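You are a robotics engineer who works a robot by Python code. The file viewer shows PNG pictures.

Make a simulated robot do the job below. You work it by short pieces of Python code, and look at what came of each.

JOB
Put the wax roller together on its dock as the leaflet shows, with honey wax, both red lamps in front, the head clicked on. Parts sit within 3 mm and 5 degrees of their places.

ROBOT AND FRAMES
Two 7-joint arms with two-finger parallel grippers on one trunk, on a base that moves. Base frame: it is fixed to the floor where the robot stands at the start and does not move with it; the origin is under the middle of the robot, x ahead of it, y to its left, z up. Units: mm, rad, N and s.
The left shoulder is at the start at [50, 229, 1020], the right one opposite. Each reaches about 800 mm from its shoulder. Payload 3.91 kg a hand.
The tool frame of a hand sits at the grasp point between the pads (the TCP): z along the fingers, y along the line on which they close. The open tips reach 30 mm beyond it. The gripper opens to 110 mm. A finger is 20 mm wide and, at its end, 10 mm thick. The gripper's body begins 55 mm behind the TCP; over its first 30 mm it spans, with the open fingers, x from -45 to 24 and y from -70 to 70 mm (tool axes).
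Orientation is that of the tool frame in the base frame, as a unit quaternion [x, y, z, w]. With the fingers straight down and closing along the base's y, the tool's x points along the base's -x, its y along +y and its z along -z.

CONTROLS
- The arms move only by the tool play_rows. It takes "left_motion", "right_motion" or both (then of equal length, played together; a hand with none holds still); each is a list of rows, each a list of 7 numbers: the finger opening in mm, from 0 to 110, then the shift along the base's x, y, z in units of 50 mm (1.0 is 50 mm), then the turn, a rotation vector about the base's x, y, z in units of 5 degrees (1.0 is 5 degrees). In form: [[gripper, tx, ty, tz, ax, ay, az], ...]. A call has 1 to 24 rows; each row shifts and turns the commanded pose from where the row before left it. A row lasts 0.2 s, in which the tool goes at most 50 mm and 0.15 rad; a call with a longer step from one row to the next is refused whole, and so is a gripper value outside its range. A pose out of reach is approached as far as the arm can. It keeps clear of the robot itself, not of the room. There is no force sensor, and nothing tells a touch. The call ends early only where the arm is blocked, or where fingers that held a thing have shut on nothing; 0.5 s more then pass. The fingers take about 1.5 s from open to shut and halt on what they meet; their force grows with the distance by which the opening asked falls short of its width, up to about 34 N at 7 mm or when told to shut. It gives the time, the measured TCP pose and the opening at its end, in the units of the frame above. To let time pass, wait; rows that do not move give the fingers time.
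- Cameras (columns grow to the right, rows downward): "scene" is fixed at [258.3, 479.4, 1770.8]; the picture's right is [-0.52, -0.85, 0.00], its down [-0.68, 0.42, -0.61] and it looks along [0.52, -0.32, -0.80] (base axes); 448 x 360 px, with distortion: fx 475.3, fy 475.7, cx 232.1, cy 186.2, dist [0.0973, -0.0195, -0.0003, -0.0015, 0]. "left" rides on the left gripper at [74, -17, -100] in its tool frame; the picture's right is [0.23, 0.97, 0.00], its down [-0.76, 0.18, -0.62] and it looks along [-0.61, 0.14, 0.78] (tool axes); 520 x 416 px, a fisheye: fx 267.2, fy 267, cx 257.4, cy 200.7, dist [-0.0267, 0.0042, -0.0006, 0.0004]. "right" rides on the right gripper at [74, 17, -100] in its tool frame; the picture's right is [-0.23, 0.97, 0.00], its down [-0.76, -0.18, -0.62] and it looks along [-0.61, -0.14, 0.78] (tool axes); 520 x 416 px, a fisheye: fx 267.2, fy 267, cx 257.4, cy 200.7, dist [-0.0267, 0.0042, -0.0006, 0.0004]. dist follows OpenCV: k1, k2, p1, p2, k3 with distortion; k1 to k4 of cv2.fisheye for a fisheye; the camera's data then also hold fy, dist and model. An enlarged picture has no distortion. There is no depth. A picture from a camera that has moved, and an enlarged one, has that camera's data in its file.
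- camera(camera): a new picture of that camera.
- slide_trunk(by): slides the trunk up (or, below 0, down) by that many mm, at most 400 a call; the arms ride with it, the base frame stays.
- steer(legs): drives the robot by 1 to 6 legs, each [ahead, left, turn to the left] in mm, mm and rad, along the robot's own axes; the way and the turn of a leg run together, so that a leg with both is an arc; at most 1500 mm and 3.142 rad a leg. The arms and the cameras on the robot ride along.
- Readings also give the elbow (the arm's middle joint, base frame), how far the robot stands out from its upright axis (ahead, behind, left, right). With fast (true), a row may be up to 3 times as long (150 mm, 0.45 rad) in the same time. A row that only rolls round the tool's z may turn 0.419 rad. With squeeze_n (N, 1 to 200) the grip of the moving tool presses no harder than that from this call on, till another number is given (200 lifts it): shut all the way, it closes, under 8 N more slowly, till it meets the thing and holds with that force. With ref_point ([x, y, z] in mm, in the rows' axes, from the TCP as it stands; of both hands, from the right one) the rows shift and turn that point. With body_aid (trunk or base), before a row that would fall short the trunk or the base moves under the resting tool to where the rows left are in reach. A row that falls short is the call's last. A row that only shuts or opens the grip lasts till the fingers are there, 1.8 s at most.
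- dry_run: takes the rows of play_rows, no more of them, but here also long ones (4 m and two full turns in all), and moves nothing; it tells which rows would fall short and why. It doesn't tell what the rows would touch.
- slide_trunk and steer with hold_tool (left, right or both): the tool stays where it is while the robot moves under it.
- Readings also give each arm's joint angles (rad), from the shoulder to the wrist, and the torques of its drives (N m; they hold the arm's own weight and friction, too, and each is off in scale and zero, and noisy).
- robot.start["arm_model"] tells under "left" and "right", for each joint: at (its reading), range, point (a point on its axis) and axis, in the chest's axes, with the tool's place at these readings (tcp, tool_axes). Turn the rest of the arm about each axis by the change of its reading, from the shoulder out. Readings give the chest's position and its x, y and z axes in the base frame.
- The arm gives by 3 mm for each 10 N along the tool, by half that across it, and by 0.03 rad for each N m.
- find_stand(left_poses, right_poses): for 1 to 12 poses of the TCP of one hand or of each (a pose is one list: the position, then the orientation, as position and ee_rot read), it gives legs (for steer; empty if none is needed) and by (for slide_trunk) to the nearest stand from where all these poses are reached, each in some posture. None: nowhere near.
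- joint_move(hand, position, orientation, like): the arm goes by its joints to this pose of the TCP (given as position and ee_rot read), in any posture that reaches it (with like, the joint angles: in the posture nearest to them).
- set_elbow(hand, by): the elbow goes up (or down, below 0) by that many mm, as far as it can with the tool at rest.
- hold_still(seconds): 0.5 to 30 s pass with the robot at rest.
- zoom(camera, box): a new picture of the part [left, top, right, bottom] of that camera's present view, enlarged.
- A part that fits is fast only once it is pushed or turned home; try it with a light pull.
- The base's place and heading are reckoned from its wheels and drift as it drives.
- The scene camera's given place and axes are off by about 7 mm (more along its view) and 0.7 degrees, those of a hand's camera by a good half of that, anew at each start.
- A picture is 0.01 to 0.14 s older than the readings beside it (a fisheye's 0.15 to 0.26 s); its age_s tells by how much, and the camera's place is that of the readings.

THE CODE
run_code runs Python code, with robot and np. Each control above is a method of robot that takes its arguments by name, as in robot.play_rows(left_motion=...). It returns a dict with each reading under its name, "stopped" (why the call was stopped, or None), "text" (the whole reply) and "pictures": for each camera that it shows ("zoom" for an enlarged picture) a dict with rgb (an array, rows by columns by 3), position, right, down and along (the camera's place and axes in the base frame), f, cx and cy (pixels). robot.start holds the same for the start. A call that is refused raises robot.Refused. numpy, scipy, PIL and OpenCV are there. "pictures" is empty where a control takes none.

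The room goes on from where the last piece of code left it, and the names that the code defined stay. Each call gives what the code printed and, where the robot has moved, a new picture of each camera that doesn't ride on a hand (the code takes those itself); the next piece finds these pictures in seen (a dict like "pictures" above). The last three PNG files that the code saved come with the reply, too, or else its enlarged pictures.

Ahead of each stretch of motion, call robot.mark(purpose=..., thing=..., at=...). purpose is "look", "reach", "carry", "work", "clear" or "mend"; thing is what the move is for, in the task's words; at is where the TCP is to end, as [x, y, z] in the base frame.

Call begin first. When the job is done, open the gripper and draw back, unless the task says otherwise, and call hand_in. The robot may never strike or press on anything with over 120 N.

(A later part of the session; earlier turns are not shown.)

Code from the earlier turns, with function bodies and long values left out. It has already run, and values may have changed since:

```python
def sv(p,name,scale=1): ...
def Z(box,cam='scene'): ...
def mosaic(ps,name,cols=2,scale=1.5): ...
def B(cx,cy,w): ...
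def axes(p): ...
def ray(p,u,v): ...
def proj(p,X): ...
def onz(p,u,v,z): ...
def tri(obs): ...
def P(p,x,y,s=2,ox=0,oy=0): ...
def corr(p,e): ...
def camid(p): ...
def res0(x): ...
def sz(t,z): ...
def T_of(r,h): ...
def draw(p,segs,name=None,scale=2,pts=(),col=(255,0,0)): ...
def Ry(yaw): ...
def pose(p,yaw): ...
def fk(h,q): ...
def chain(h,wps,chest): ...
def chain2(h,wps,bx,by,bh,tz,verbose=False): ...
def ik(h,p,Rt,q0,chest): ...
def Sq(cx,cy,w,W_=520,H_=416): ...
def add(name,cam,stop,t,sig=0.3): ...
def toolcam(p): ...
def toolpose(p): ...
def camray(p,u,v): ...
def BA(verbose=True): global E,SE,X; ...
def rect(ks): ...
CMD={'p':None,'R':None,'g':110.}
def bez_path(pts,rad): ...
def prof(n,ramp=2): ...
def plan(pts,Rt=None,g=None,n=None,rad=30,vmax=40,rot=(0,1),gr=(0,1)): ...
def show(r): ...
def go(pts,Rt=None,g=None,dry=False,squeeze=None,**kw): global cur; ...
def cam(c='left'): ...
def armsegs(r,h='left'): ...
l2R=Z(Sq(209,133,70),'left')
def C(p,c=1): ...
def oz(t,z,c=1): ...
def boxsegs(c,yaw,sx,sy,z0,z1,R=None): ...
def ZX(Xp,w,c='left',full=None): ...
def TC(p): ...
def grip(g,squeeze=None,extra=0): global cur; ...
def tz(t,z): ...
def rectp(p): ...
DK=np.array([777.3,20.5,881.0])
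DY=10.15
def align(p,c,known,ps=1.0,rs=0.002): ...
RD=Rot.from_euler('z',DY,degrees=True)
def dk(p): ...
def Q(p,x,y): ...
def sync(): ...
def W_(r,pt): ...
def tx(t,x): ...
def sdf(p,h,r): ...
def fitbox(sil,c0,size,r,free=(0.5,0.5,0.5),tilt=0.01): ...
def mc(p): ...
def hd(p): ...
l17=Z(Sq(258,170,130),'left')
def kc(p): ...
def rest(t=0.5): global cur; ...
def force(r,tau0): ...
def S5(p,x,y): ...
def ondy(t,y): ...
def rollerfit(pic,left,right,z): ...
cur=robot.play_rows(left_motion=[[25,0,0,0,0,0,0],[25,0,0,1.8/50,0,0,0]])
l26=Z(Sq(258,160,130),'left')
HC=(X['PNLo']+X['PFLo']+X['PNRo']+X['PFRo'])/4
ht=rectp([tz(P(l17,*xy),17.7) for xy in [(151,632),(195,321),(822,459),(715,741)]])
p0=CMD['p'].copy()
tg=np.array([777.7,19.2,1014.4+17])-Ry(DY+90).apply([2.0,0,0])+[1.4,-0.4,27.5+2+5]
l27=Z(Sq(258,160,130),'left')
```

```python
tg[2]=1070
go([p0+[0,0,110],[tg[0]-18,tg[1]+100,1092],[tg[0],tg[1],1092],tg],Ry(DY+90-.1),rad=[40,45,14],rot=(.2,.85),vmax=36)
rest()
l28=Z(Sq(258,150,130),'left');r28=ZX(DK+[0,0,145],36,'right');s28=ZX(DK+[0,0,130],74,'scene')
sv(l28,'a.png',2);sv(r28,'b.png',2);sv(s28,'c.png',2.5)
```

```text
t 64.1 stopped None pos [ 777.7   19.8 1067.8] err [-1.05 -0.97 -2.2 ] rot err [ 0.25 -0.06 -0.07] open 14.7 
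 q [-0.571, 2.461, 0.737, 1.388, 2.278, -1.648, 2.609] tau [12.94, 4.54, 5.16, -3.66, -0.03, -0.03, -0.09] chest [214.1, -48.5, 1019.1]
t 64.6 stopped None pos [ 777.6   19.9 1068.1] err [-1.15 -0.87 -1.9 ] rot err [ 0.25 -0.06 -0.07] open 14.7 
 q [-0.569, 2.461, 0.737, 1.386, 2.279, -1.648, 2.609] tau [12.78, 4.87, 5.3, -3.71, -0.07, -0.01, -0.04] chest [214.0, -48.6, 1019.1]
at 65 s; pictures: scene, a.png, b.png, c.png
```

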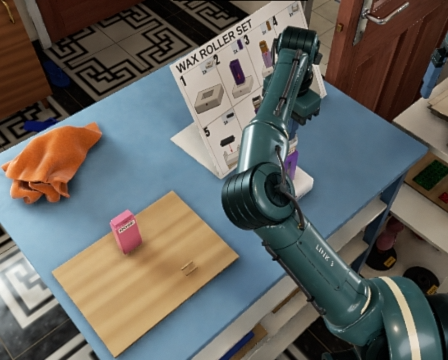

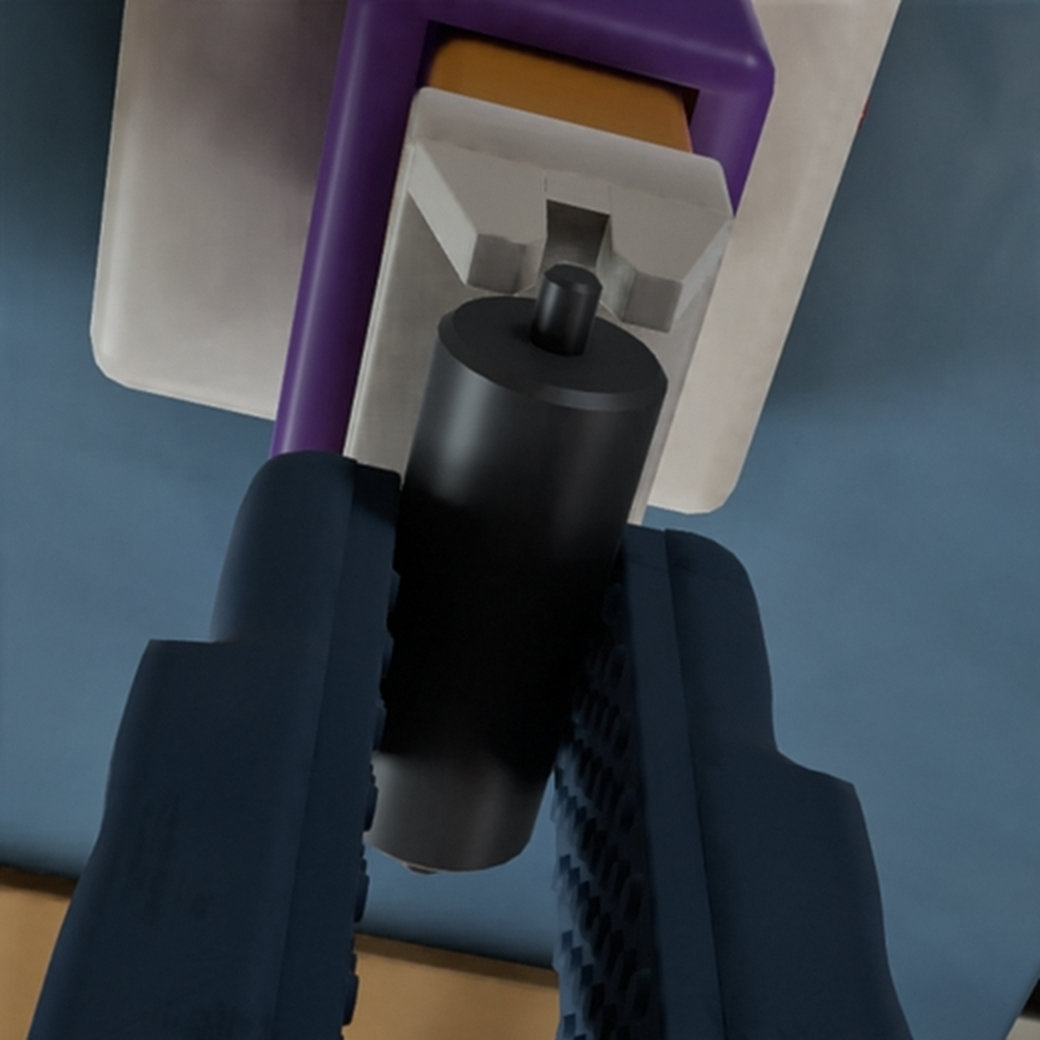

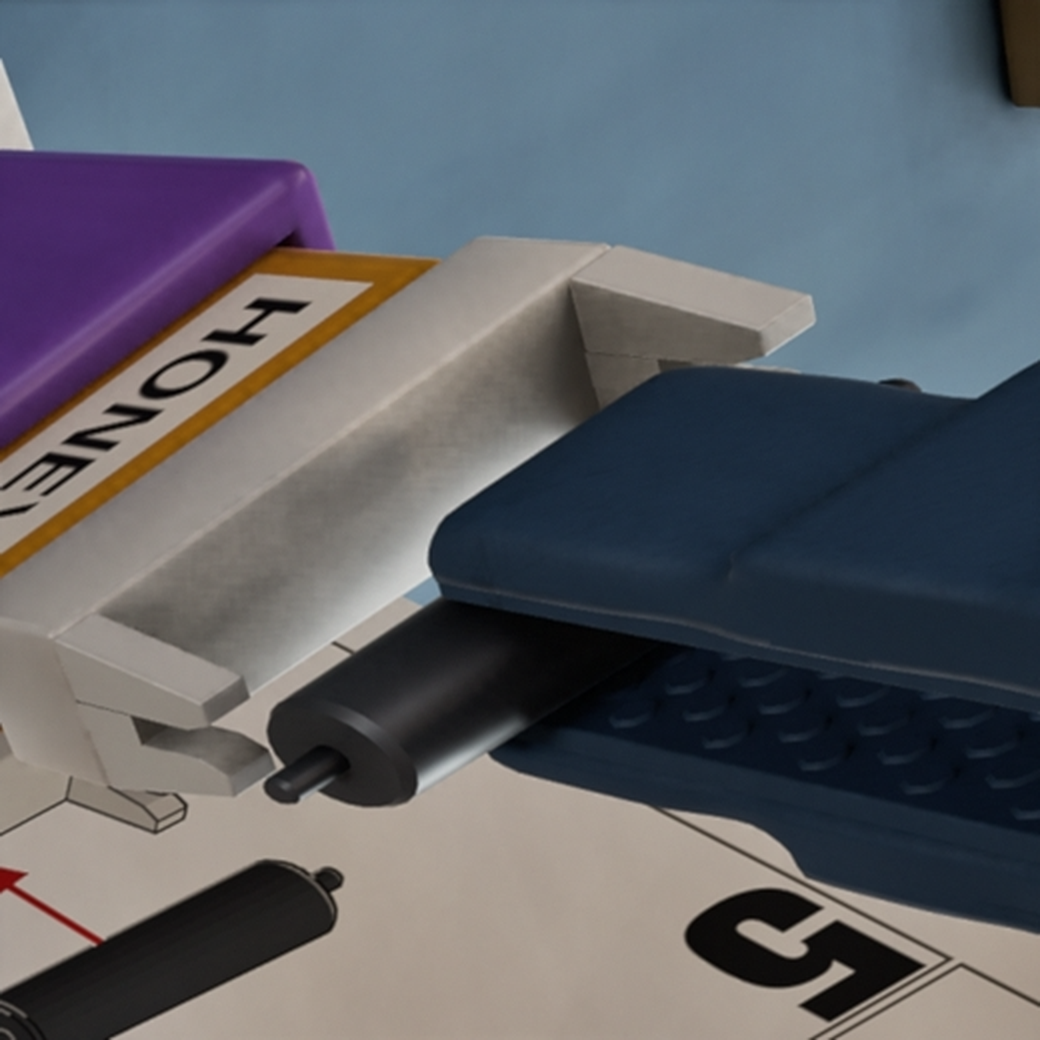

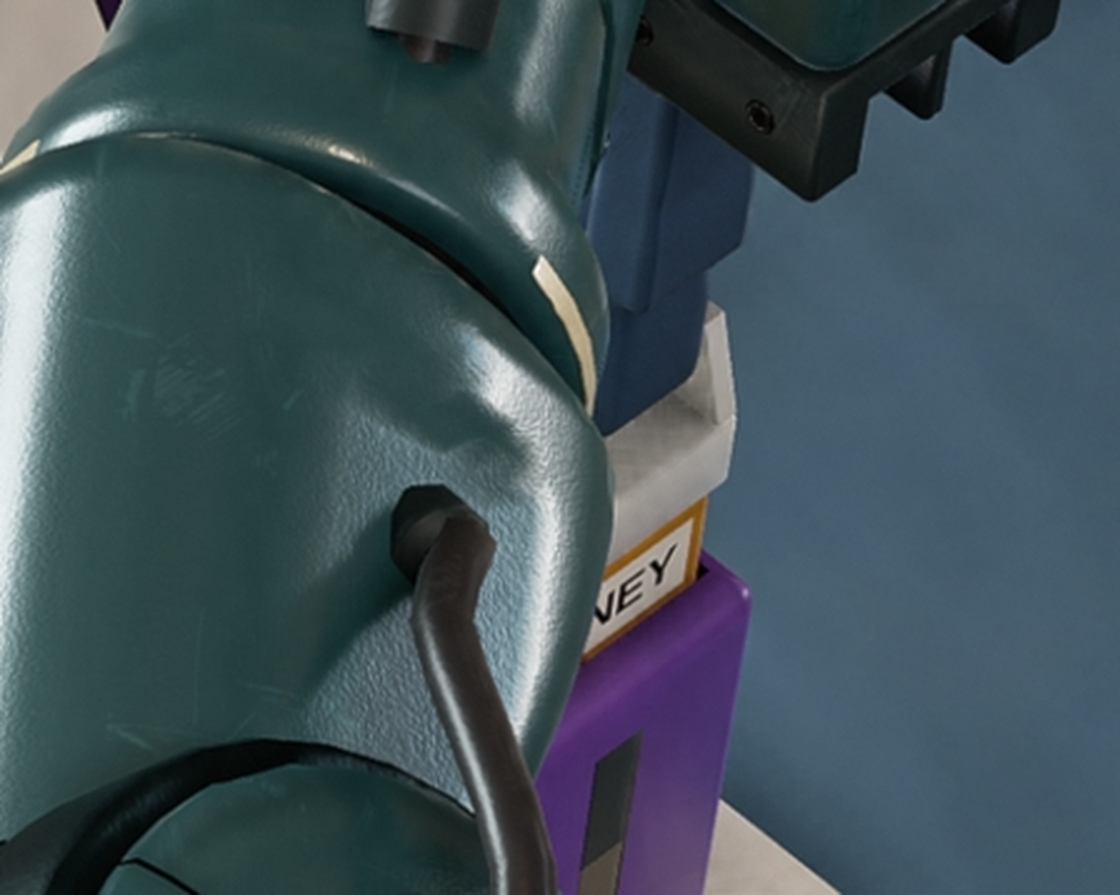

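```python
ql=align(l28,1,[(X['MFR'],P(l28,428,20)),(X['MNR'],P(l28,701,91)),(X['PFRo'],P(l28,477,232)),(X['PNRo'],P(l28,684,282)),(X['HNRo'],P(l28,733,217))],2,.003)
qr=align(r28,2,[(X['MNL'],P(r28,296,232)),(X['LTL'],P(r28,376,283)),(X['HNLi'],P(r28,568,280)),(X['PNL'],P(r28,759,329)),(X['HNRi'],P(r28,96,612)),(X['PNRo'],P(r28,202,703)),(X['PFRo'],P(r28,235,797))])
def hcf(p): return RD.inv().apply(np.array(p)-HC)
for k,ob in dict(pin=[P(ql,573,275),P(qr,279,790)],base=[P(ql,558,340),P(qr,331,759)]).items():
    x,e=tri(ob);print(k,hcf(x),e)
for z in (8,9,10): print(z,[hcf(onz(*t,HC[2]+z)) for t in [P(ql,573,275),P(qr,279,790),P(ql,558,340),P(qr,331,759)]])
for xy in [(431,358),(403,483),(663,405),(532,835)]:
    o,d=ray(*P(ql,*xy));o=hcf(o);d=RD.inv().apply(d);n=np.array([-d[2],d[0]]);n/=np.linalg.norm(n);print(n@(o[[0,2]]-[0,9]),(o+d*(9-o[2])/d[2])[1])
```

```text
align 1 [-0.51 -1.46 -0.  ] [-0.09 -0.02 -0.04] 2.1
align 2 [-1.02  0.45  0.13] [-0.   -0.07 -0.05] 1.7
pin [  1.29 -26.51   8.6 ] [0.06, 0.06]
base [  1.21 -22.22   9.  ] [0.05, 0.05]
8 [array([  1.24, -26.35,   8.  ]), array([  1.93, -26.1 ,   8.  ]), array([  1.11, -21.9 ,   8.  ]), array([  2.26, -21.58,   8.  ])]
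9 [array([  1.35, -26.7 ,   9.  ]), array([  0.89, -26.67,   9.  ]), array([  1.22, -22.28,   9.  ]), array([  1.22, -22.17,   9.  ])]
10 [array([  1.47, -27.05,  10.  ]), array([ -0.15, -27.24,  10.  ]), array([  1.33, -22.67,  10.  ]), array([  0.17, -22.76,  10.  ])]
9.100270423970104 -19.10204392633861
9.115710611970027 -9.851650525040682
-6.67946717898788 -19.566339199106075
-6.676029237845457 17.26848438526683
at 65 s; pictures: none, as the robot has not moved
```

```python
p0=CMD['p'].copy()
go([p0+RD.apply([-1.1,1.9,-0.6])],n=2)
rest()
l29=Z(Sq(258,150,130),'left');r29=ZX(DK+[0,0,145],36,'right')
sv(l29,'a.png',2);sv(r29,'b.png',2)
```

```text
t 65.5 stopped None pos [ 775.7   21.6 1067.3] err [-1.63 -0.85 -2.1 ] rot err [ 0.18 -0.15 -0.07] open 14.7 
 q [-0.562, 2.454, 0.735, 1.396, 2.278, -1.649, 2.611] tau [12.69, 4.44, 5.21, -3.47, -0.06, 0.07, 0.0] chest [214.1, -48.6, 1019.1]
t 66.0 stopped None pos [ 775.6   21.6 1067.4] err [-1.73 -0.85 -2.  ] rot err [ 0.18 -0.15 -0.07] open 14.7 
 q [-0.564, 2.454, 0.735, 1.396, 2.278, -1.649, 2.611] tau [11.85, 4.92, 5.37, -3.7, -0.08, 0.0, -0.05] chest [214.0, -48.6, 1019.1]
at 66 s; pictures: scene, a.png, b.png
```

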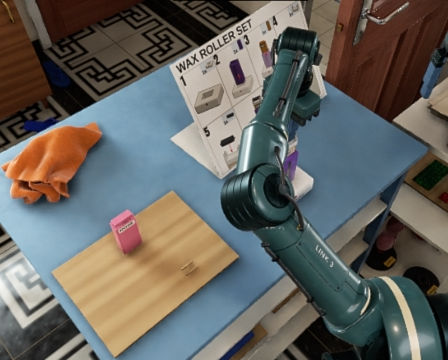

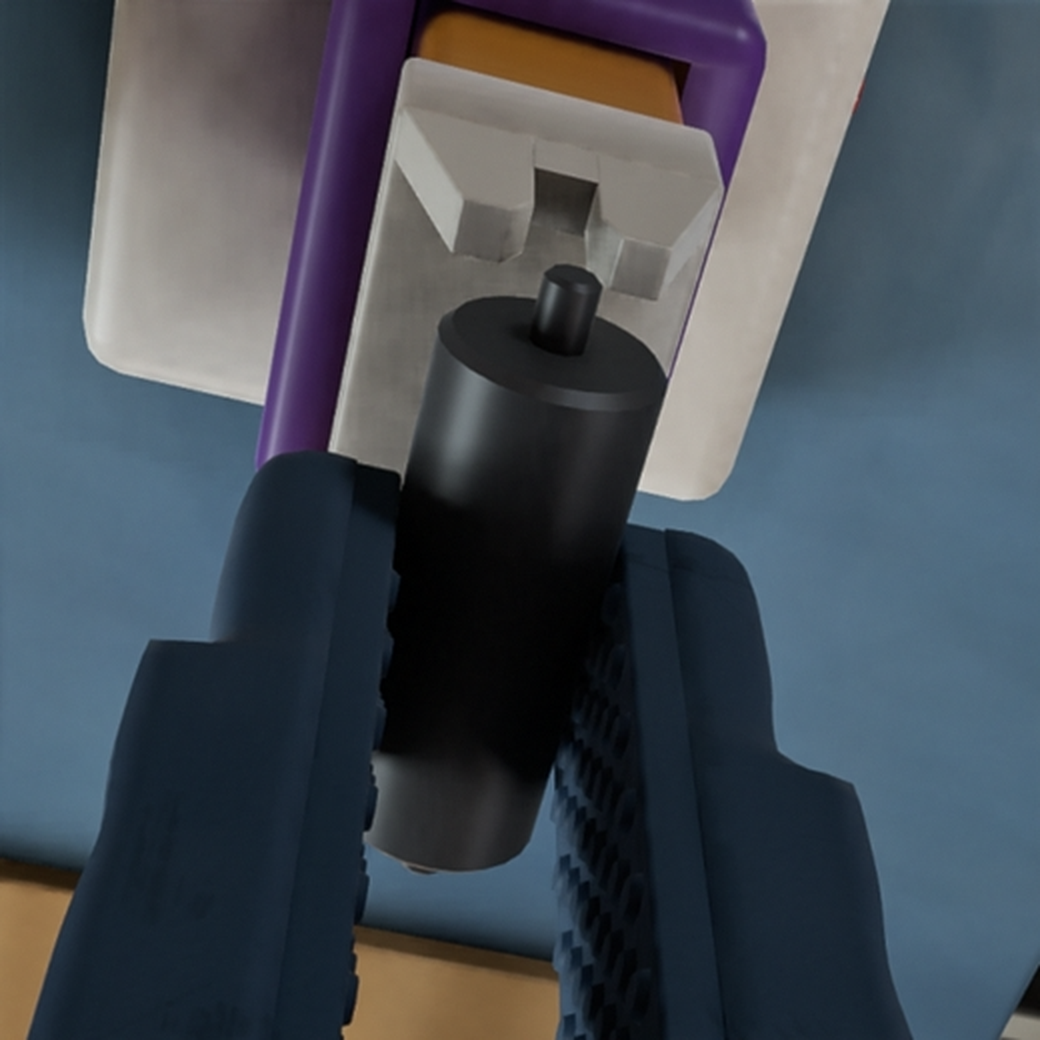

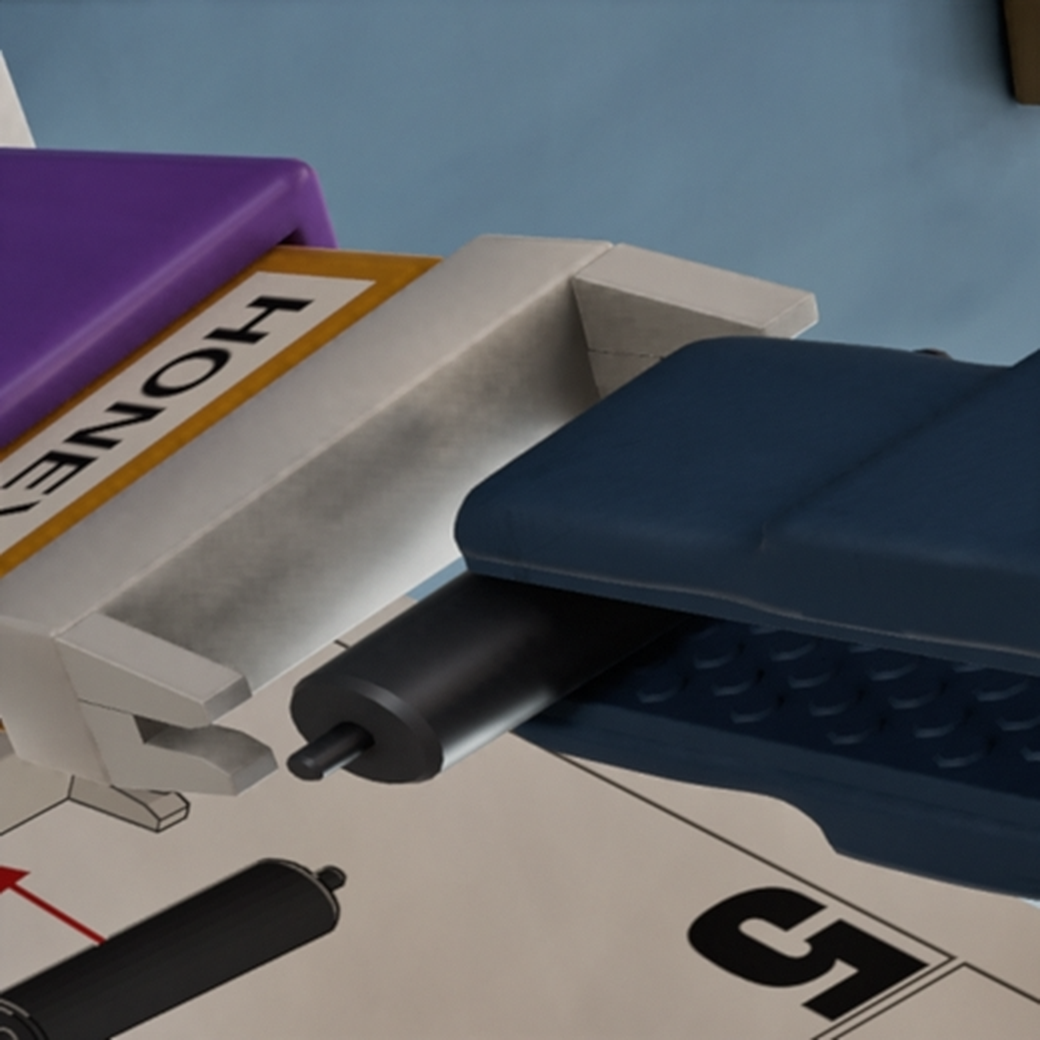

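```python
ql=align(l29,1,[(X['MNR'],P(l29,692,65)),(X['PFRo'],P(l29,463,198)),(X['PNRo'],P(l29,672,248)),(X['HNRo'],P(l29,723,187))],2,.003)
qr=align(r29,2,[(X['MNL'],P(r29,299,229)),(X['LTL'],P(r29,378,281)),(X['HNLi'],P(r29,572,278)),(X['PNL'],P(r29,763,327)),(X['HNRi'],P(r29,99,611)),(X['PNRo'],P(r29,205,702)),(X['PFRo'],P(r29,237,796))])
for k,ob in dict(pin=[P(ql,573,275),P(qr,302,766)],base=[P(ql,558,340),P(qr,356,736)]).items():
    x,e=tri(ob);print(k,hcf(x),e)
print('fork inner',[hcf(onz(*P(ql,*xy),HC[2])) for xy in [(452,253),(658,300)]])
# body length from the early side view
pts=[oz(P(l2R,*xy),855.8) for xy in [(290,366),(804,746),(412,326),(296,497),(806,628),(697,785)]]
u=(pts[1]-pts[0]);print('len',np.linalg.norm(u));u/=np.linalg.norm(u);print([round(float((p-(pts[0]+pts[1])/2)@u),2) for p in pts])
```

```text
align 1 [-0.32 -1.1   0.18] [-0.   -0.05  0.  ] 1.6
align 2 [-1.02  0.36  0.27] [-0.01 -0.07 -0.03] 1.8
pin [ -0.12 -24.53   8.74] [0.04, 0.04]
base [ -0.17 -20.32   9.39] [0.02, 0.02]
fork inner [array([  7.48, -21.04,   0.  ]), array([ -7.37, -21.2 ,   0.  ])]
len 49.00863960179224
[-24.5, 24.5, -19.12, -18.58, 18.37, 19.91]
at 66 s; pictures: none, as the robot has not moved
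```

```python
tau1=np.array([12.55,4.7,5.3,-3.55,-0.06,0.01,-0.04]);p0=CMD['p'].copy();rd=np.array(cur['left_position'])
go([p0+[0,0,-7]],n=3);F=force(cur,tau1);dl=RD.inv().apply(np.array(cur['left_position'])-rd);print(F,dl)
if F[2]>-3 and abs(dl[0])<1.6:
    rem=-16.9-dl[2]
    go([CMD['p']+RD.apply([-0.7*dl[0],-0.7*dl[1],-3]),CMD['p']+RD.apply([-0.7*dl[0],-0.7*dl[1],rem-0.7])],n=4,rad=1);print(force(cur,tau1),RD.inv().apply(np.array(cur['left_position'])-rd))
rest();print(force(cur,tau1))
l30=Z(Sq(258,150,130),'left');r30=ZX(DK+[0,0,135],36,'right');s30=ZX(DK+[0,0,130],74,'scene')
sv(l30,'a.png',2);sv(r30,'b.png',2);sv(s30,'c.png',2.5)
```

```text
t 66.9 stopped None pos [ 777.6   21.1 1061.5] err [ 0.27 -1.35 -0.9 ] rot err [ 0.18 -0.15 -0.07] open 14.7 
 q [-0.569, 2.449, 0.73, 1.412, 2.272, -1.632, 2.616] tau [11.84, 4.53, 5.22, -3.32, -0.11, 0.09, 0.0] chest [214.0, -48.6, 1019.1]
[ 0.43 -0.22 -1.31] [ 1.88 -0.84 -5.9 ]
t 67.4 stopped None pos [ 777.7   21.1 1061.3] err [ 0.37 -1.35 -1.1 ] rot err [ 0.25 -0.06 -0.07] open 14.7 
 q [-0.569, 2.449, 0.73, 1.412, 2.272, -1.632, 2.616] tau [12.29, 4.92, 5.46, -3.69, -0.05, -0.01, -0.05] chest [214.0, -48.6, 1019.1]
[-0.06 -0.03  0.11]
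at 67 s; pictures: scene, a.png, b.png, c.png
```

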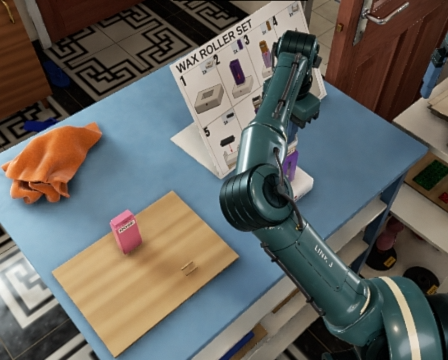

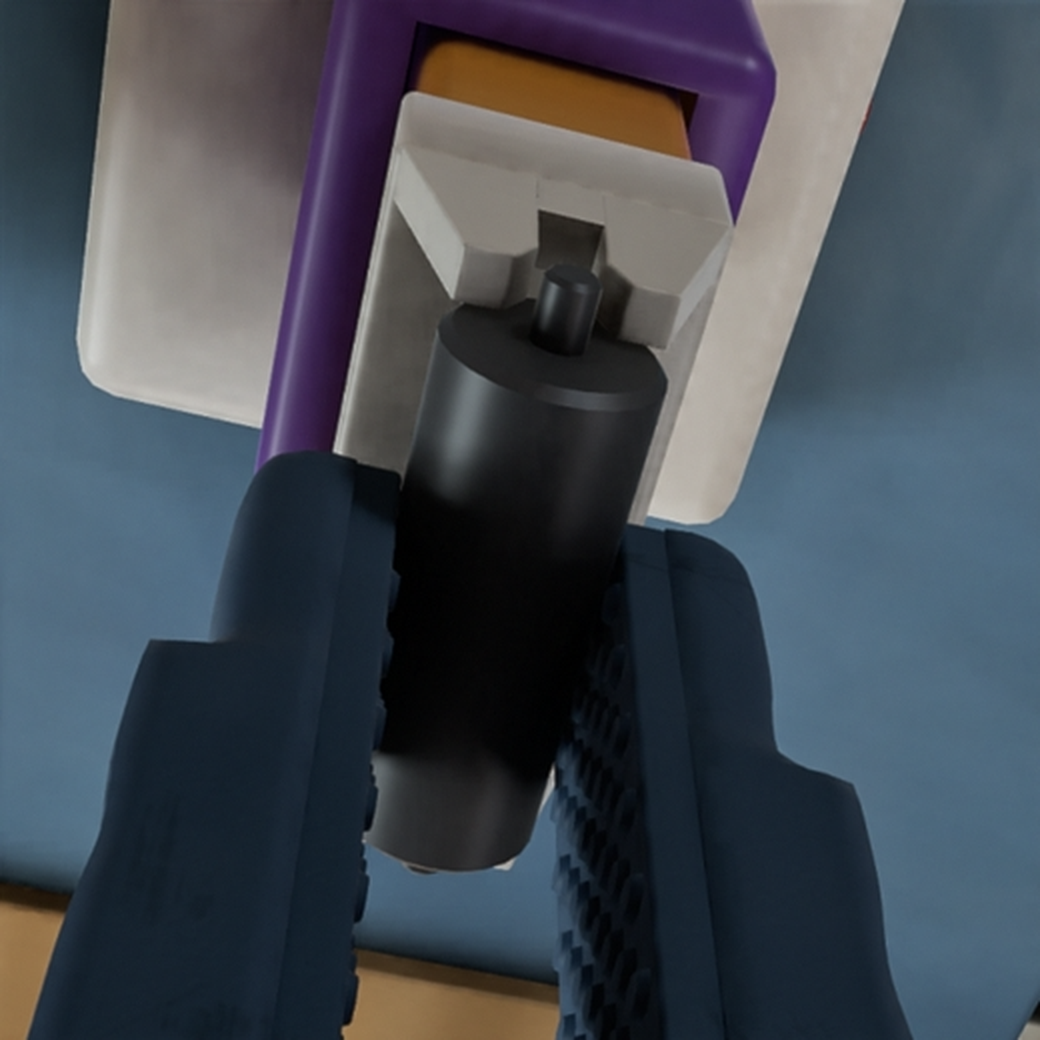

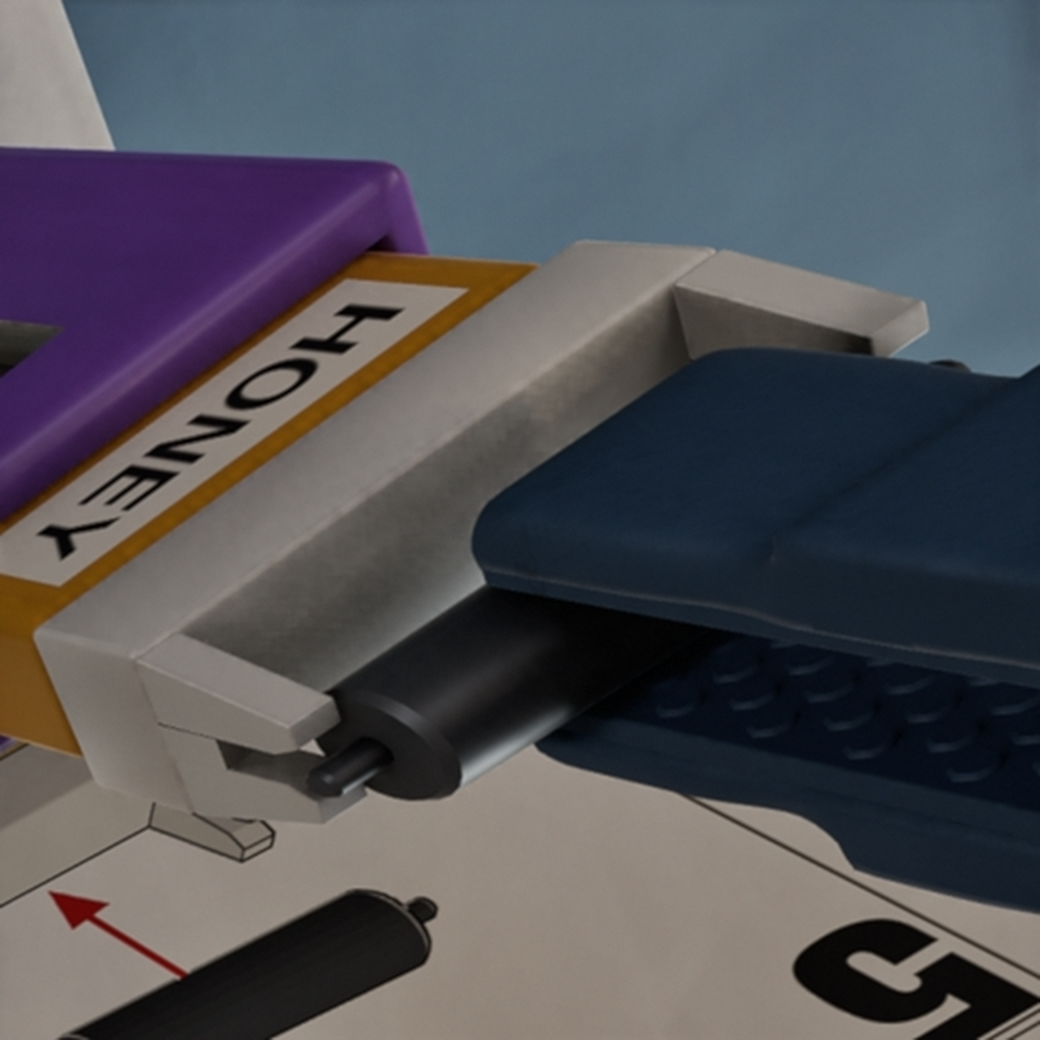

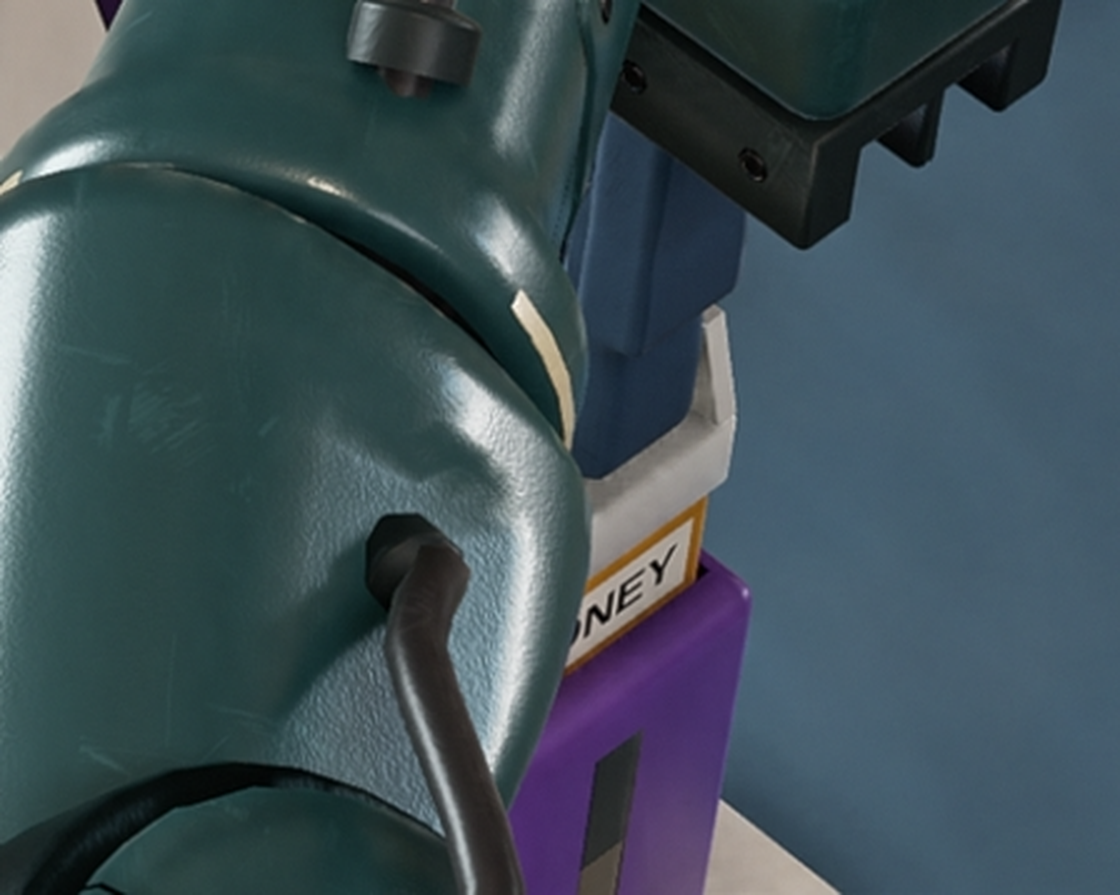

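```python
ql=align(l30,1,[(X['MNR'],P(l30,700,94)),(X['MFR'],P(l30,416,21)),(X['PFRo'],P(l30,465,246)),(X['PNRo'],P(l30,681,298)),(X['HNRo'],P(l30,733,227))],2,.003)
qr=align(r30,2,[(X['MNL'],P(r30,387,235)),(X['LTL'],P(r30,471,290)),(X['HNLi'],P(r30,671,288)),(X['PNL'],P(r30,871,337)),(X['HNRi'],P(r30,178,632)),(X['PNRo'],P(r30,289,727)),(X['PFRo'],P(r30,323,825))])
x,e=tri([P(ql,573,275),P(qr,321,784)]);o=hcf(x)-[0,-24.5,0];print(o,e)
if abs(o[0])<2 and abs(o[1])<1.2:
    d=RD.apply([-o[0],-0.7*o[1],0]);p0=CMD['p'].copy()
    go([p0+d+[0,0,-2],p0+d+[0,0,-(o[2]+7.9)-0.9]],n=5,rad=1);print(force(cur,tau1))
    rest();print(force(cur,tau1))
l31=Z(Sq(258,150,130),'left');r31=ZX(DK+[0,0,135],36,'right')
sv(l31,'a.png',2);sv(r31,'b.png',2)
```

```text
align 1 [-1.19 -0.91 -0.38] [-0.16  0.01  0.01] 3.1
align 2 [-0.69  0.21  0.41] [-0.04 -0.07 -0.06] 2.0
[ 0.24 -0.71  1.81] [0.09, 0.09]
t 68.6 stopped None pos [ 775.7   21.5 1051.7] err [-1.3  -1.39 -0.09] rot err [ 0.25 -0.06 -0.07] open 14.7 
 q [-0.572, 2.438, 0.721, 1.436, 2.264, -1.609, 2.625] tau [11.97, 4.58, 5.38, -3.47, -0.09, 0.05, -0.02] chest [214.1, -48.6, 1019.1]
[ 0.25 -0.13 -0.75]
t 69.1 stopped None pos [ 775.7   21.5 1051.5] err [-1.3  -1.39 -0.29] rot err [ 0.25 -0.06 -0.07] open 14.7 
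 q [-0.572, 2.438, 0.721, 1.436, 2.264, -1.609, 2.625] tau [12.41, 4.68, 5.45, -3.52, -0.07, 0.02, -0.04] chest [214.0, -48.6, 1019.1]
[ 0.05 -0.06 -0.05]
at 69 s; pictures: scene, a.png, b.png
```

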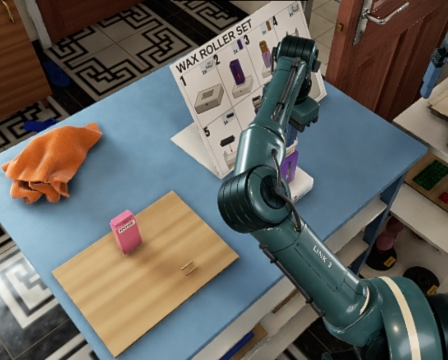

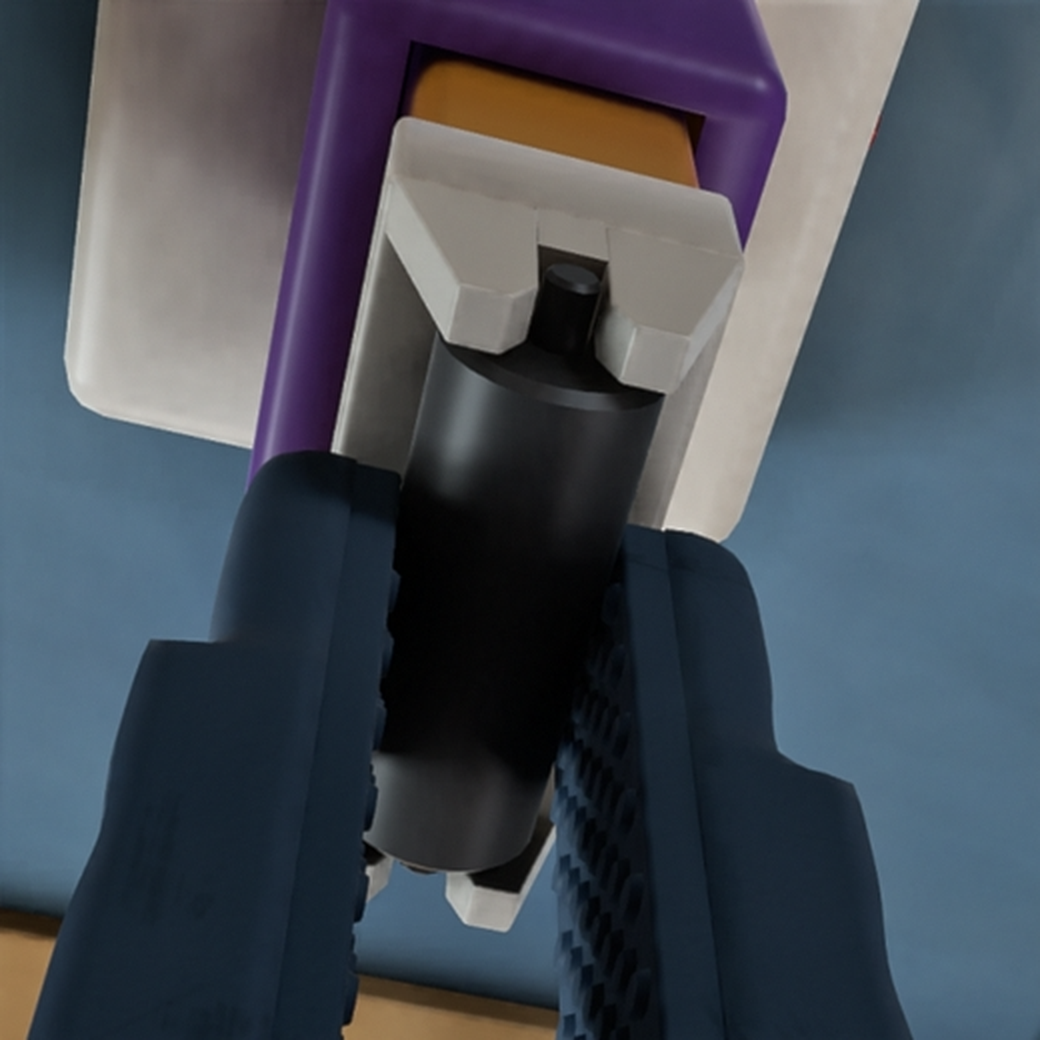

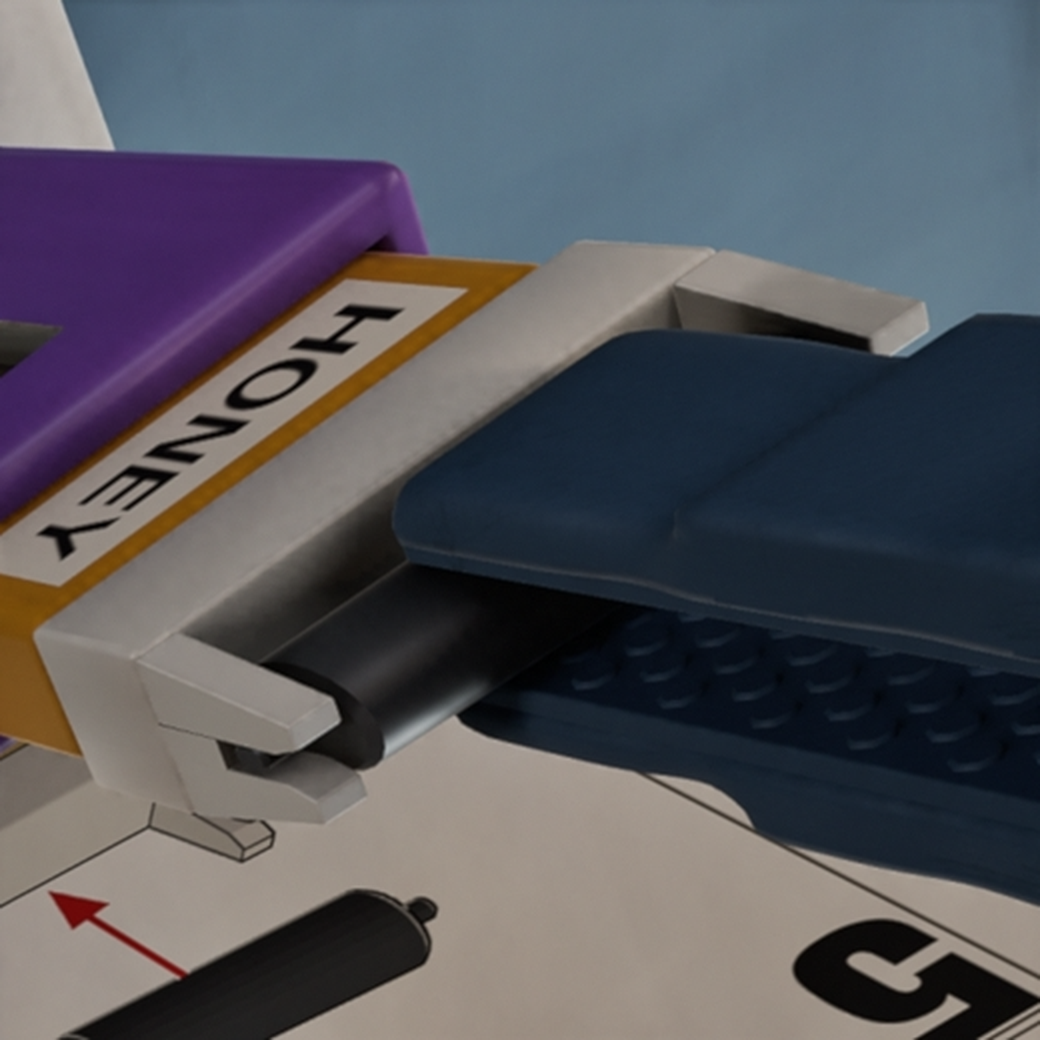

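```python
robot.mark(purpose='work',thing='roller',at=[776,21,1050])
go([CMD['p']+[0,0,-3.5]],n=3);print(force(cur,tau1))
rest();print(force(cur,tau1))
l32=Z(Sq(258,150,130),'left');r32=ZX(HC+RD.apply([0,-24,-8]),18,'right')
sv(l32,'a.png',2);sv(r32,'b.png',2)
```

```text
t 69.9 stopped None pos [ 776.9   21.7 1051.5] err [-0.1  -1.19  3.21] rot err [ 0.18 -0.15 -0.07] open 14.7 
 q [-0.572, 2.436, 0.721, 1.442, 2.262, -1.604, 2.627] tau [10.63, 4.75, 4.39, -2.27, -0.07, 0.06, 0.0] chest [213.8, -48.6, 1019.2]
[ 0.02 -0.34 -4.85]
t 70.4 stopped None pos [ 776.8   21.7 1051.5] err [-0.2  -1.19  3.21] rot err [ 0.19 -0.31 -0.07] open 14.7 
 q [-0.572, 2.436, 0.721, 1.442, 2.262, -1.604, 2.627] tau [10.4, 4.99, 4.48, -2.73, 0.0, 0.01, -0.03] chest [213.8, -48.6, 1019.1]
[-0.21 -0.34 -4.34]
at 70 s; pictures: scene, a.png, b.png
```

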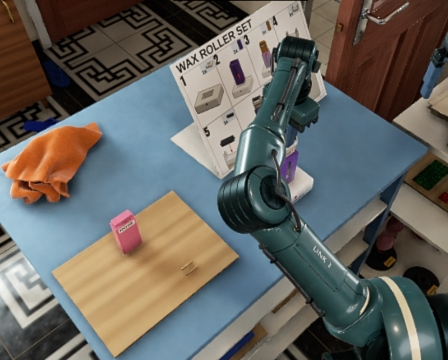

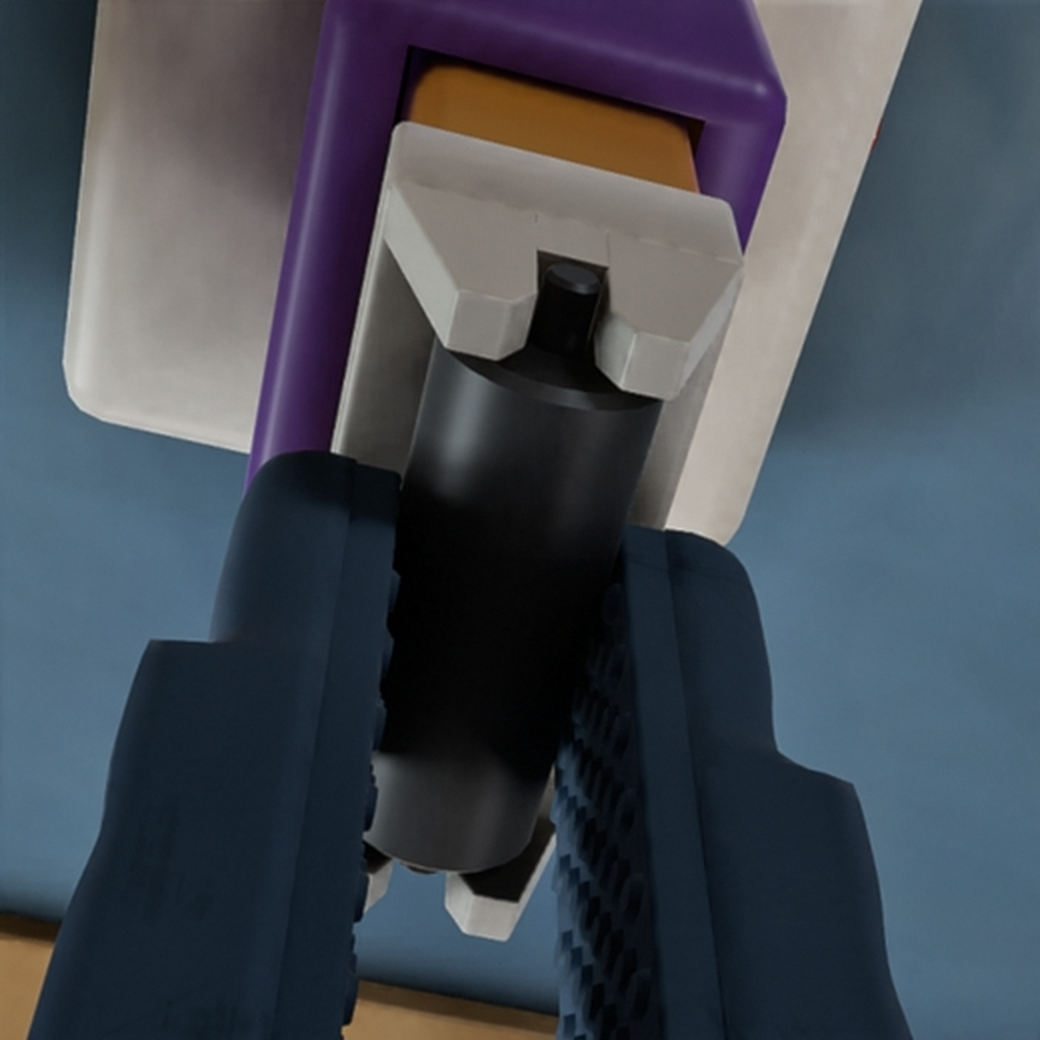

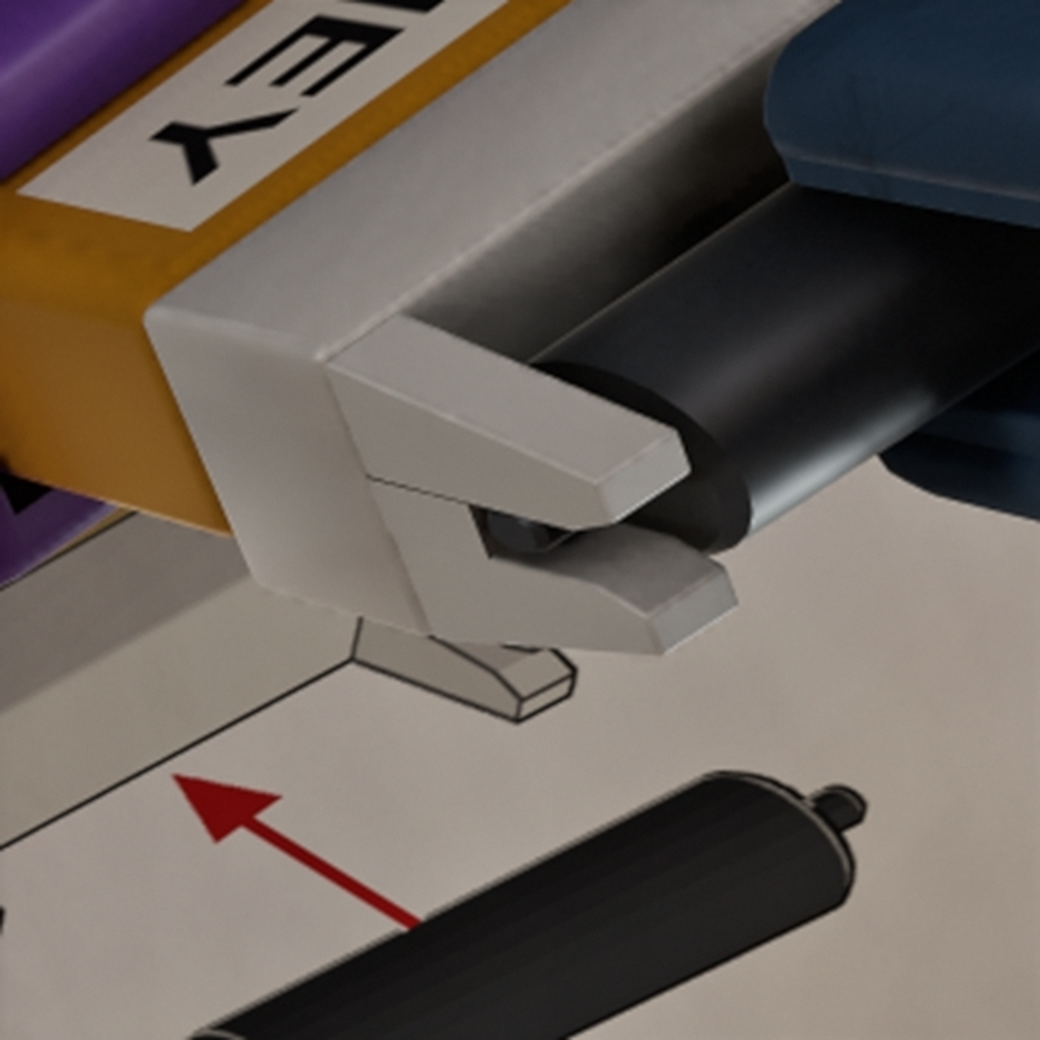

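```python
robot.mark(purpose='clear',thing='roller',at=[690,200,1130])
grip(36,squeeze=200)
p0=CMD['p'].copy()
go([p0+[0,0,78],[690,200,1130]],None,70,rad=35,gr=(.2,.9),vmax=36)
rest(1.0)
sF=ZX(DK+[0,0,45],110,'scene');sF2=ZX(DK+[0,0,90],74,'scene');rF=ZX(DK+[0,0,135],36,'right')
sv(sF,'a.png',2.5);sv(sF2,'b.png',2.5);sv(rF,'c.png',2)
```

```text
t 71.2 stopped None pos [ 776.5   21.3 1048. ] err [-0.5  -1.59 -0.29] rot err [ 0.18 -0.15 -0.07] open 35.6 
 q [-0.572, 2.433, 0.719, 1.449, 2.26, -1.6, 2.628] tau [12.15, 4.61, 5.5, -3.55, -0.07, 0.0, -0.04] chest [214.2, -50.3, 1020.0]
t 73.7 stopped None pos [ 690.   198.7 1128.3] err [ 0.  -1.3 -1.7] rot err [ 0.07  0.09 -0.07] open 69.6 
 q [0.155, 2.236, 0.234, 1.62, 2.286, -1.878, 2.391] tau [6.08, 8.55, 5.13, -2.93, -0.17, -0.11, 0.02] chest [214.2, -50.4, 1020.2]
t 74.7 stopped None pos [ 689.6  198.9 1128. ] err [-0.4 -1.1 -2. ] rot err [ 0.07  0.09 -0.07] open 69.6 
 q [0.157, 2.234, 0.234, 1.621, 2.285, -1.88, 2.393] tau [5.19, 8.59, 5.27, -3.41, -0.09, 0.0, -0.04] chest [214.1, -50.3, 1020.2]
at 75 s; pictures: scene, a.png, b.png, c.png
```

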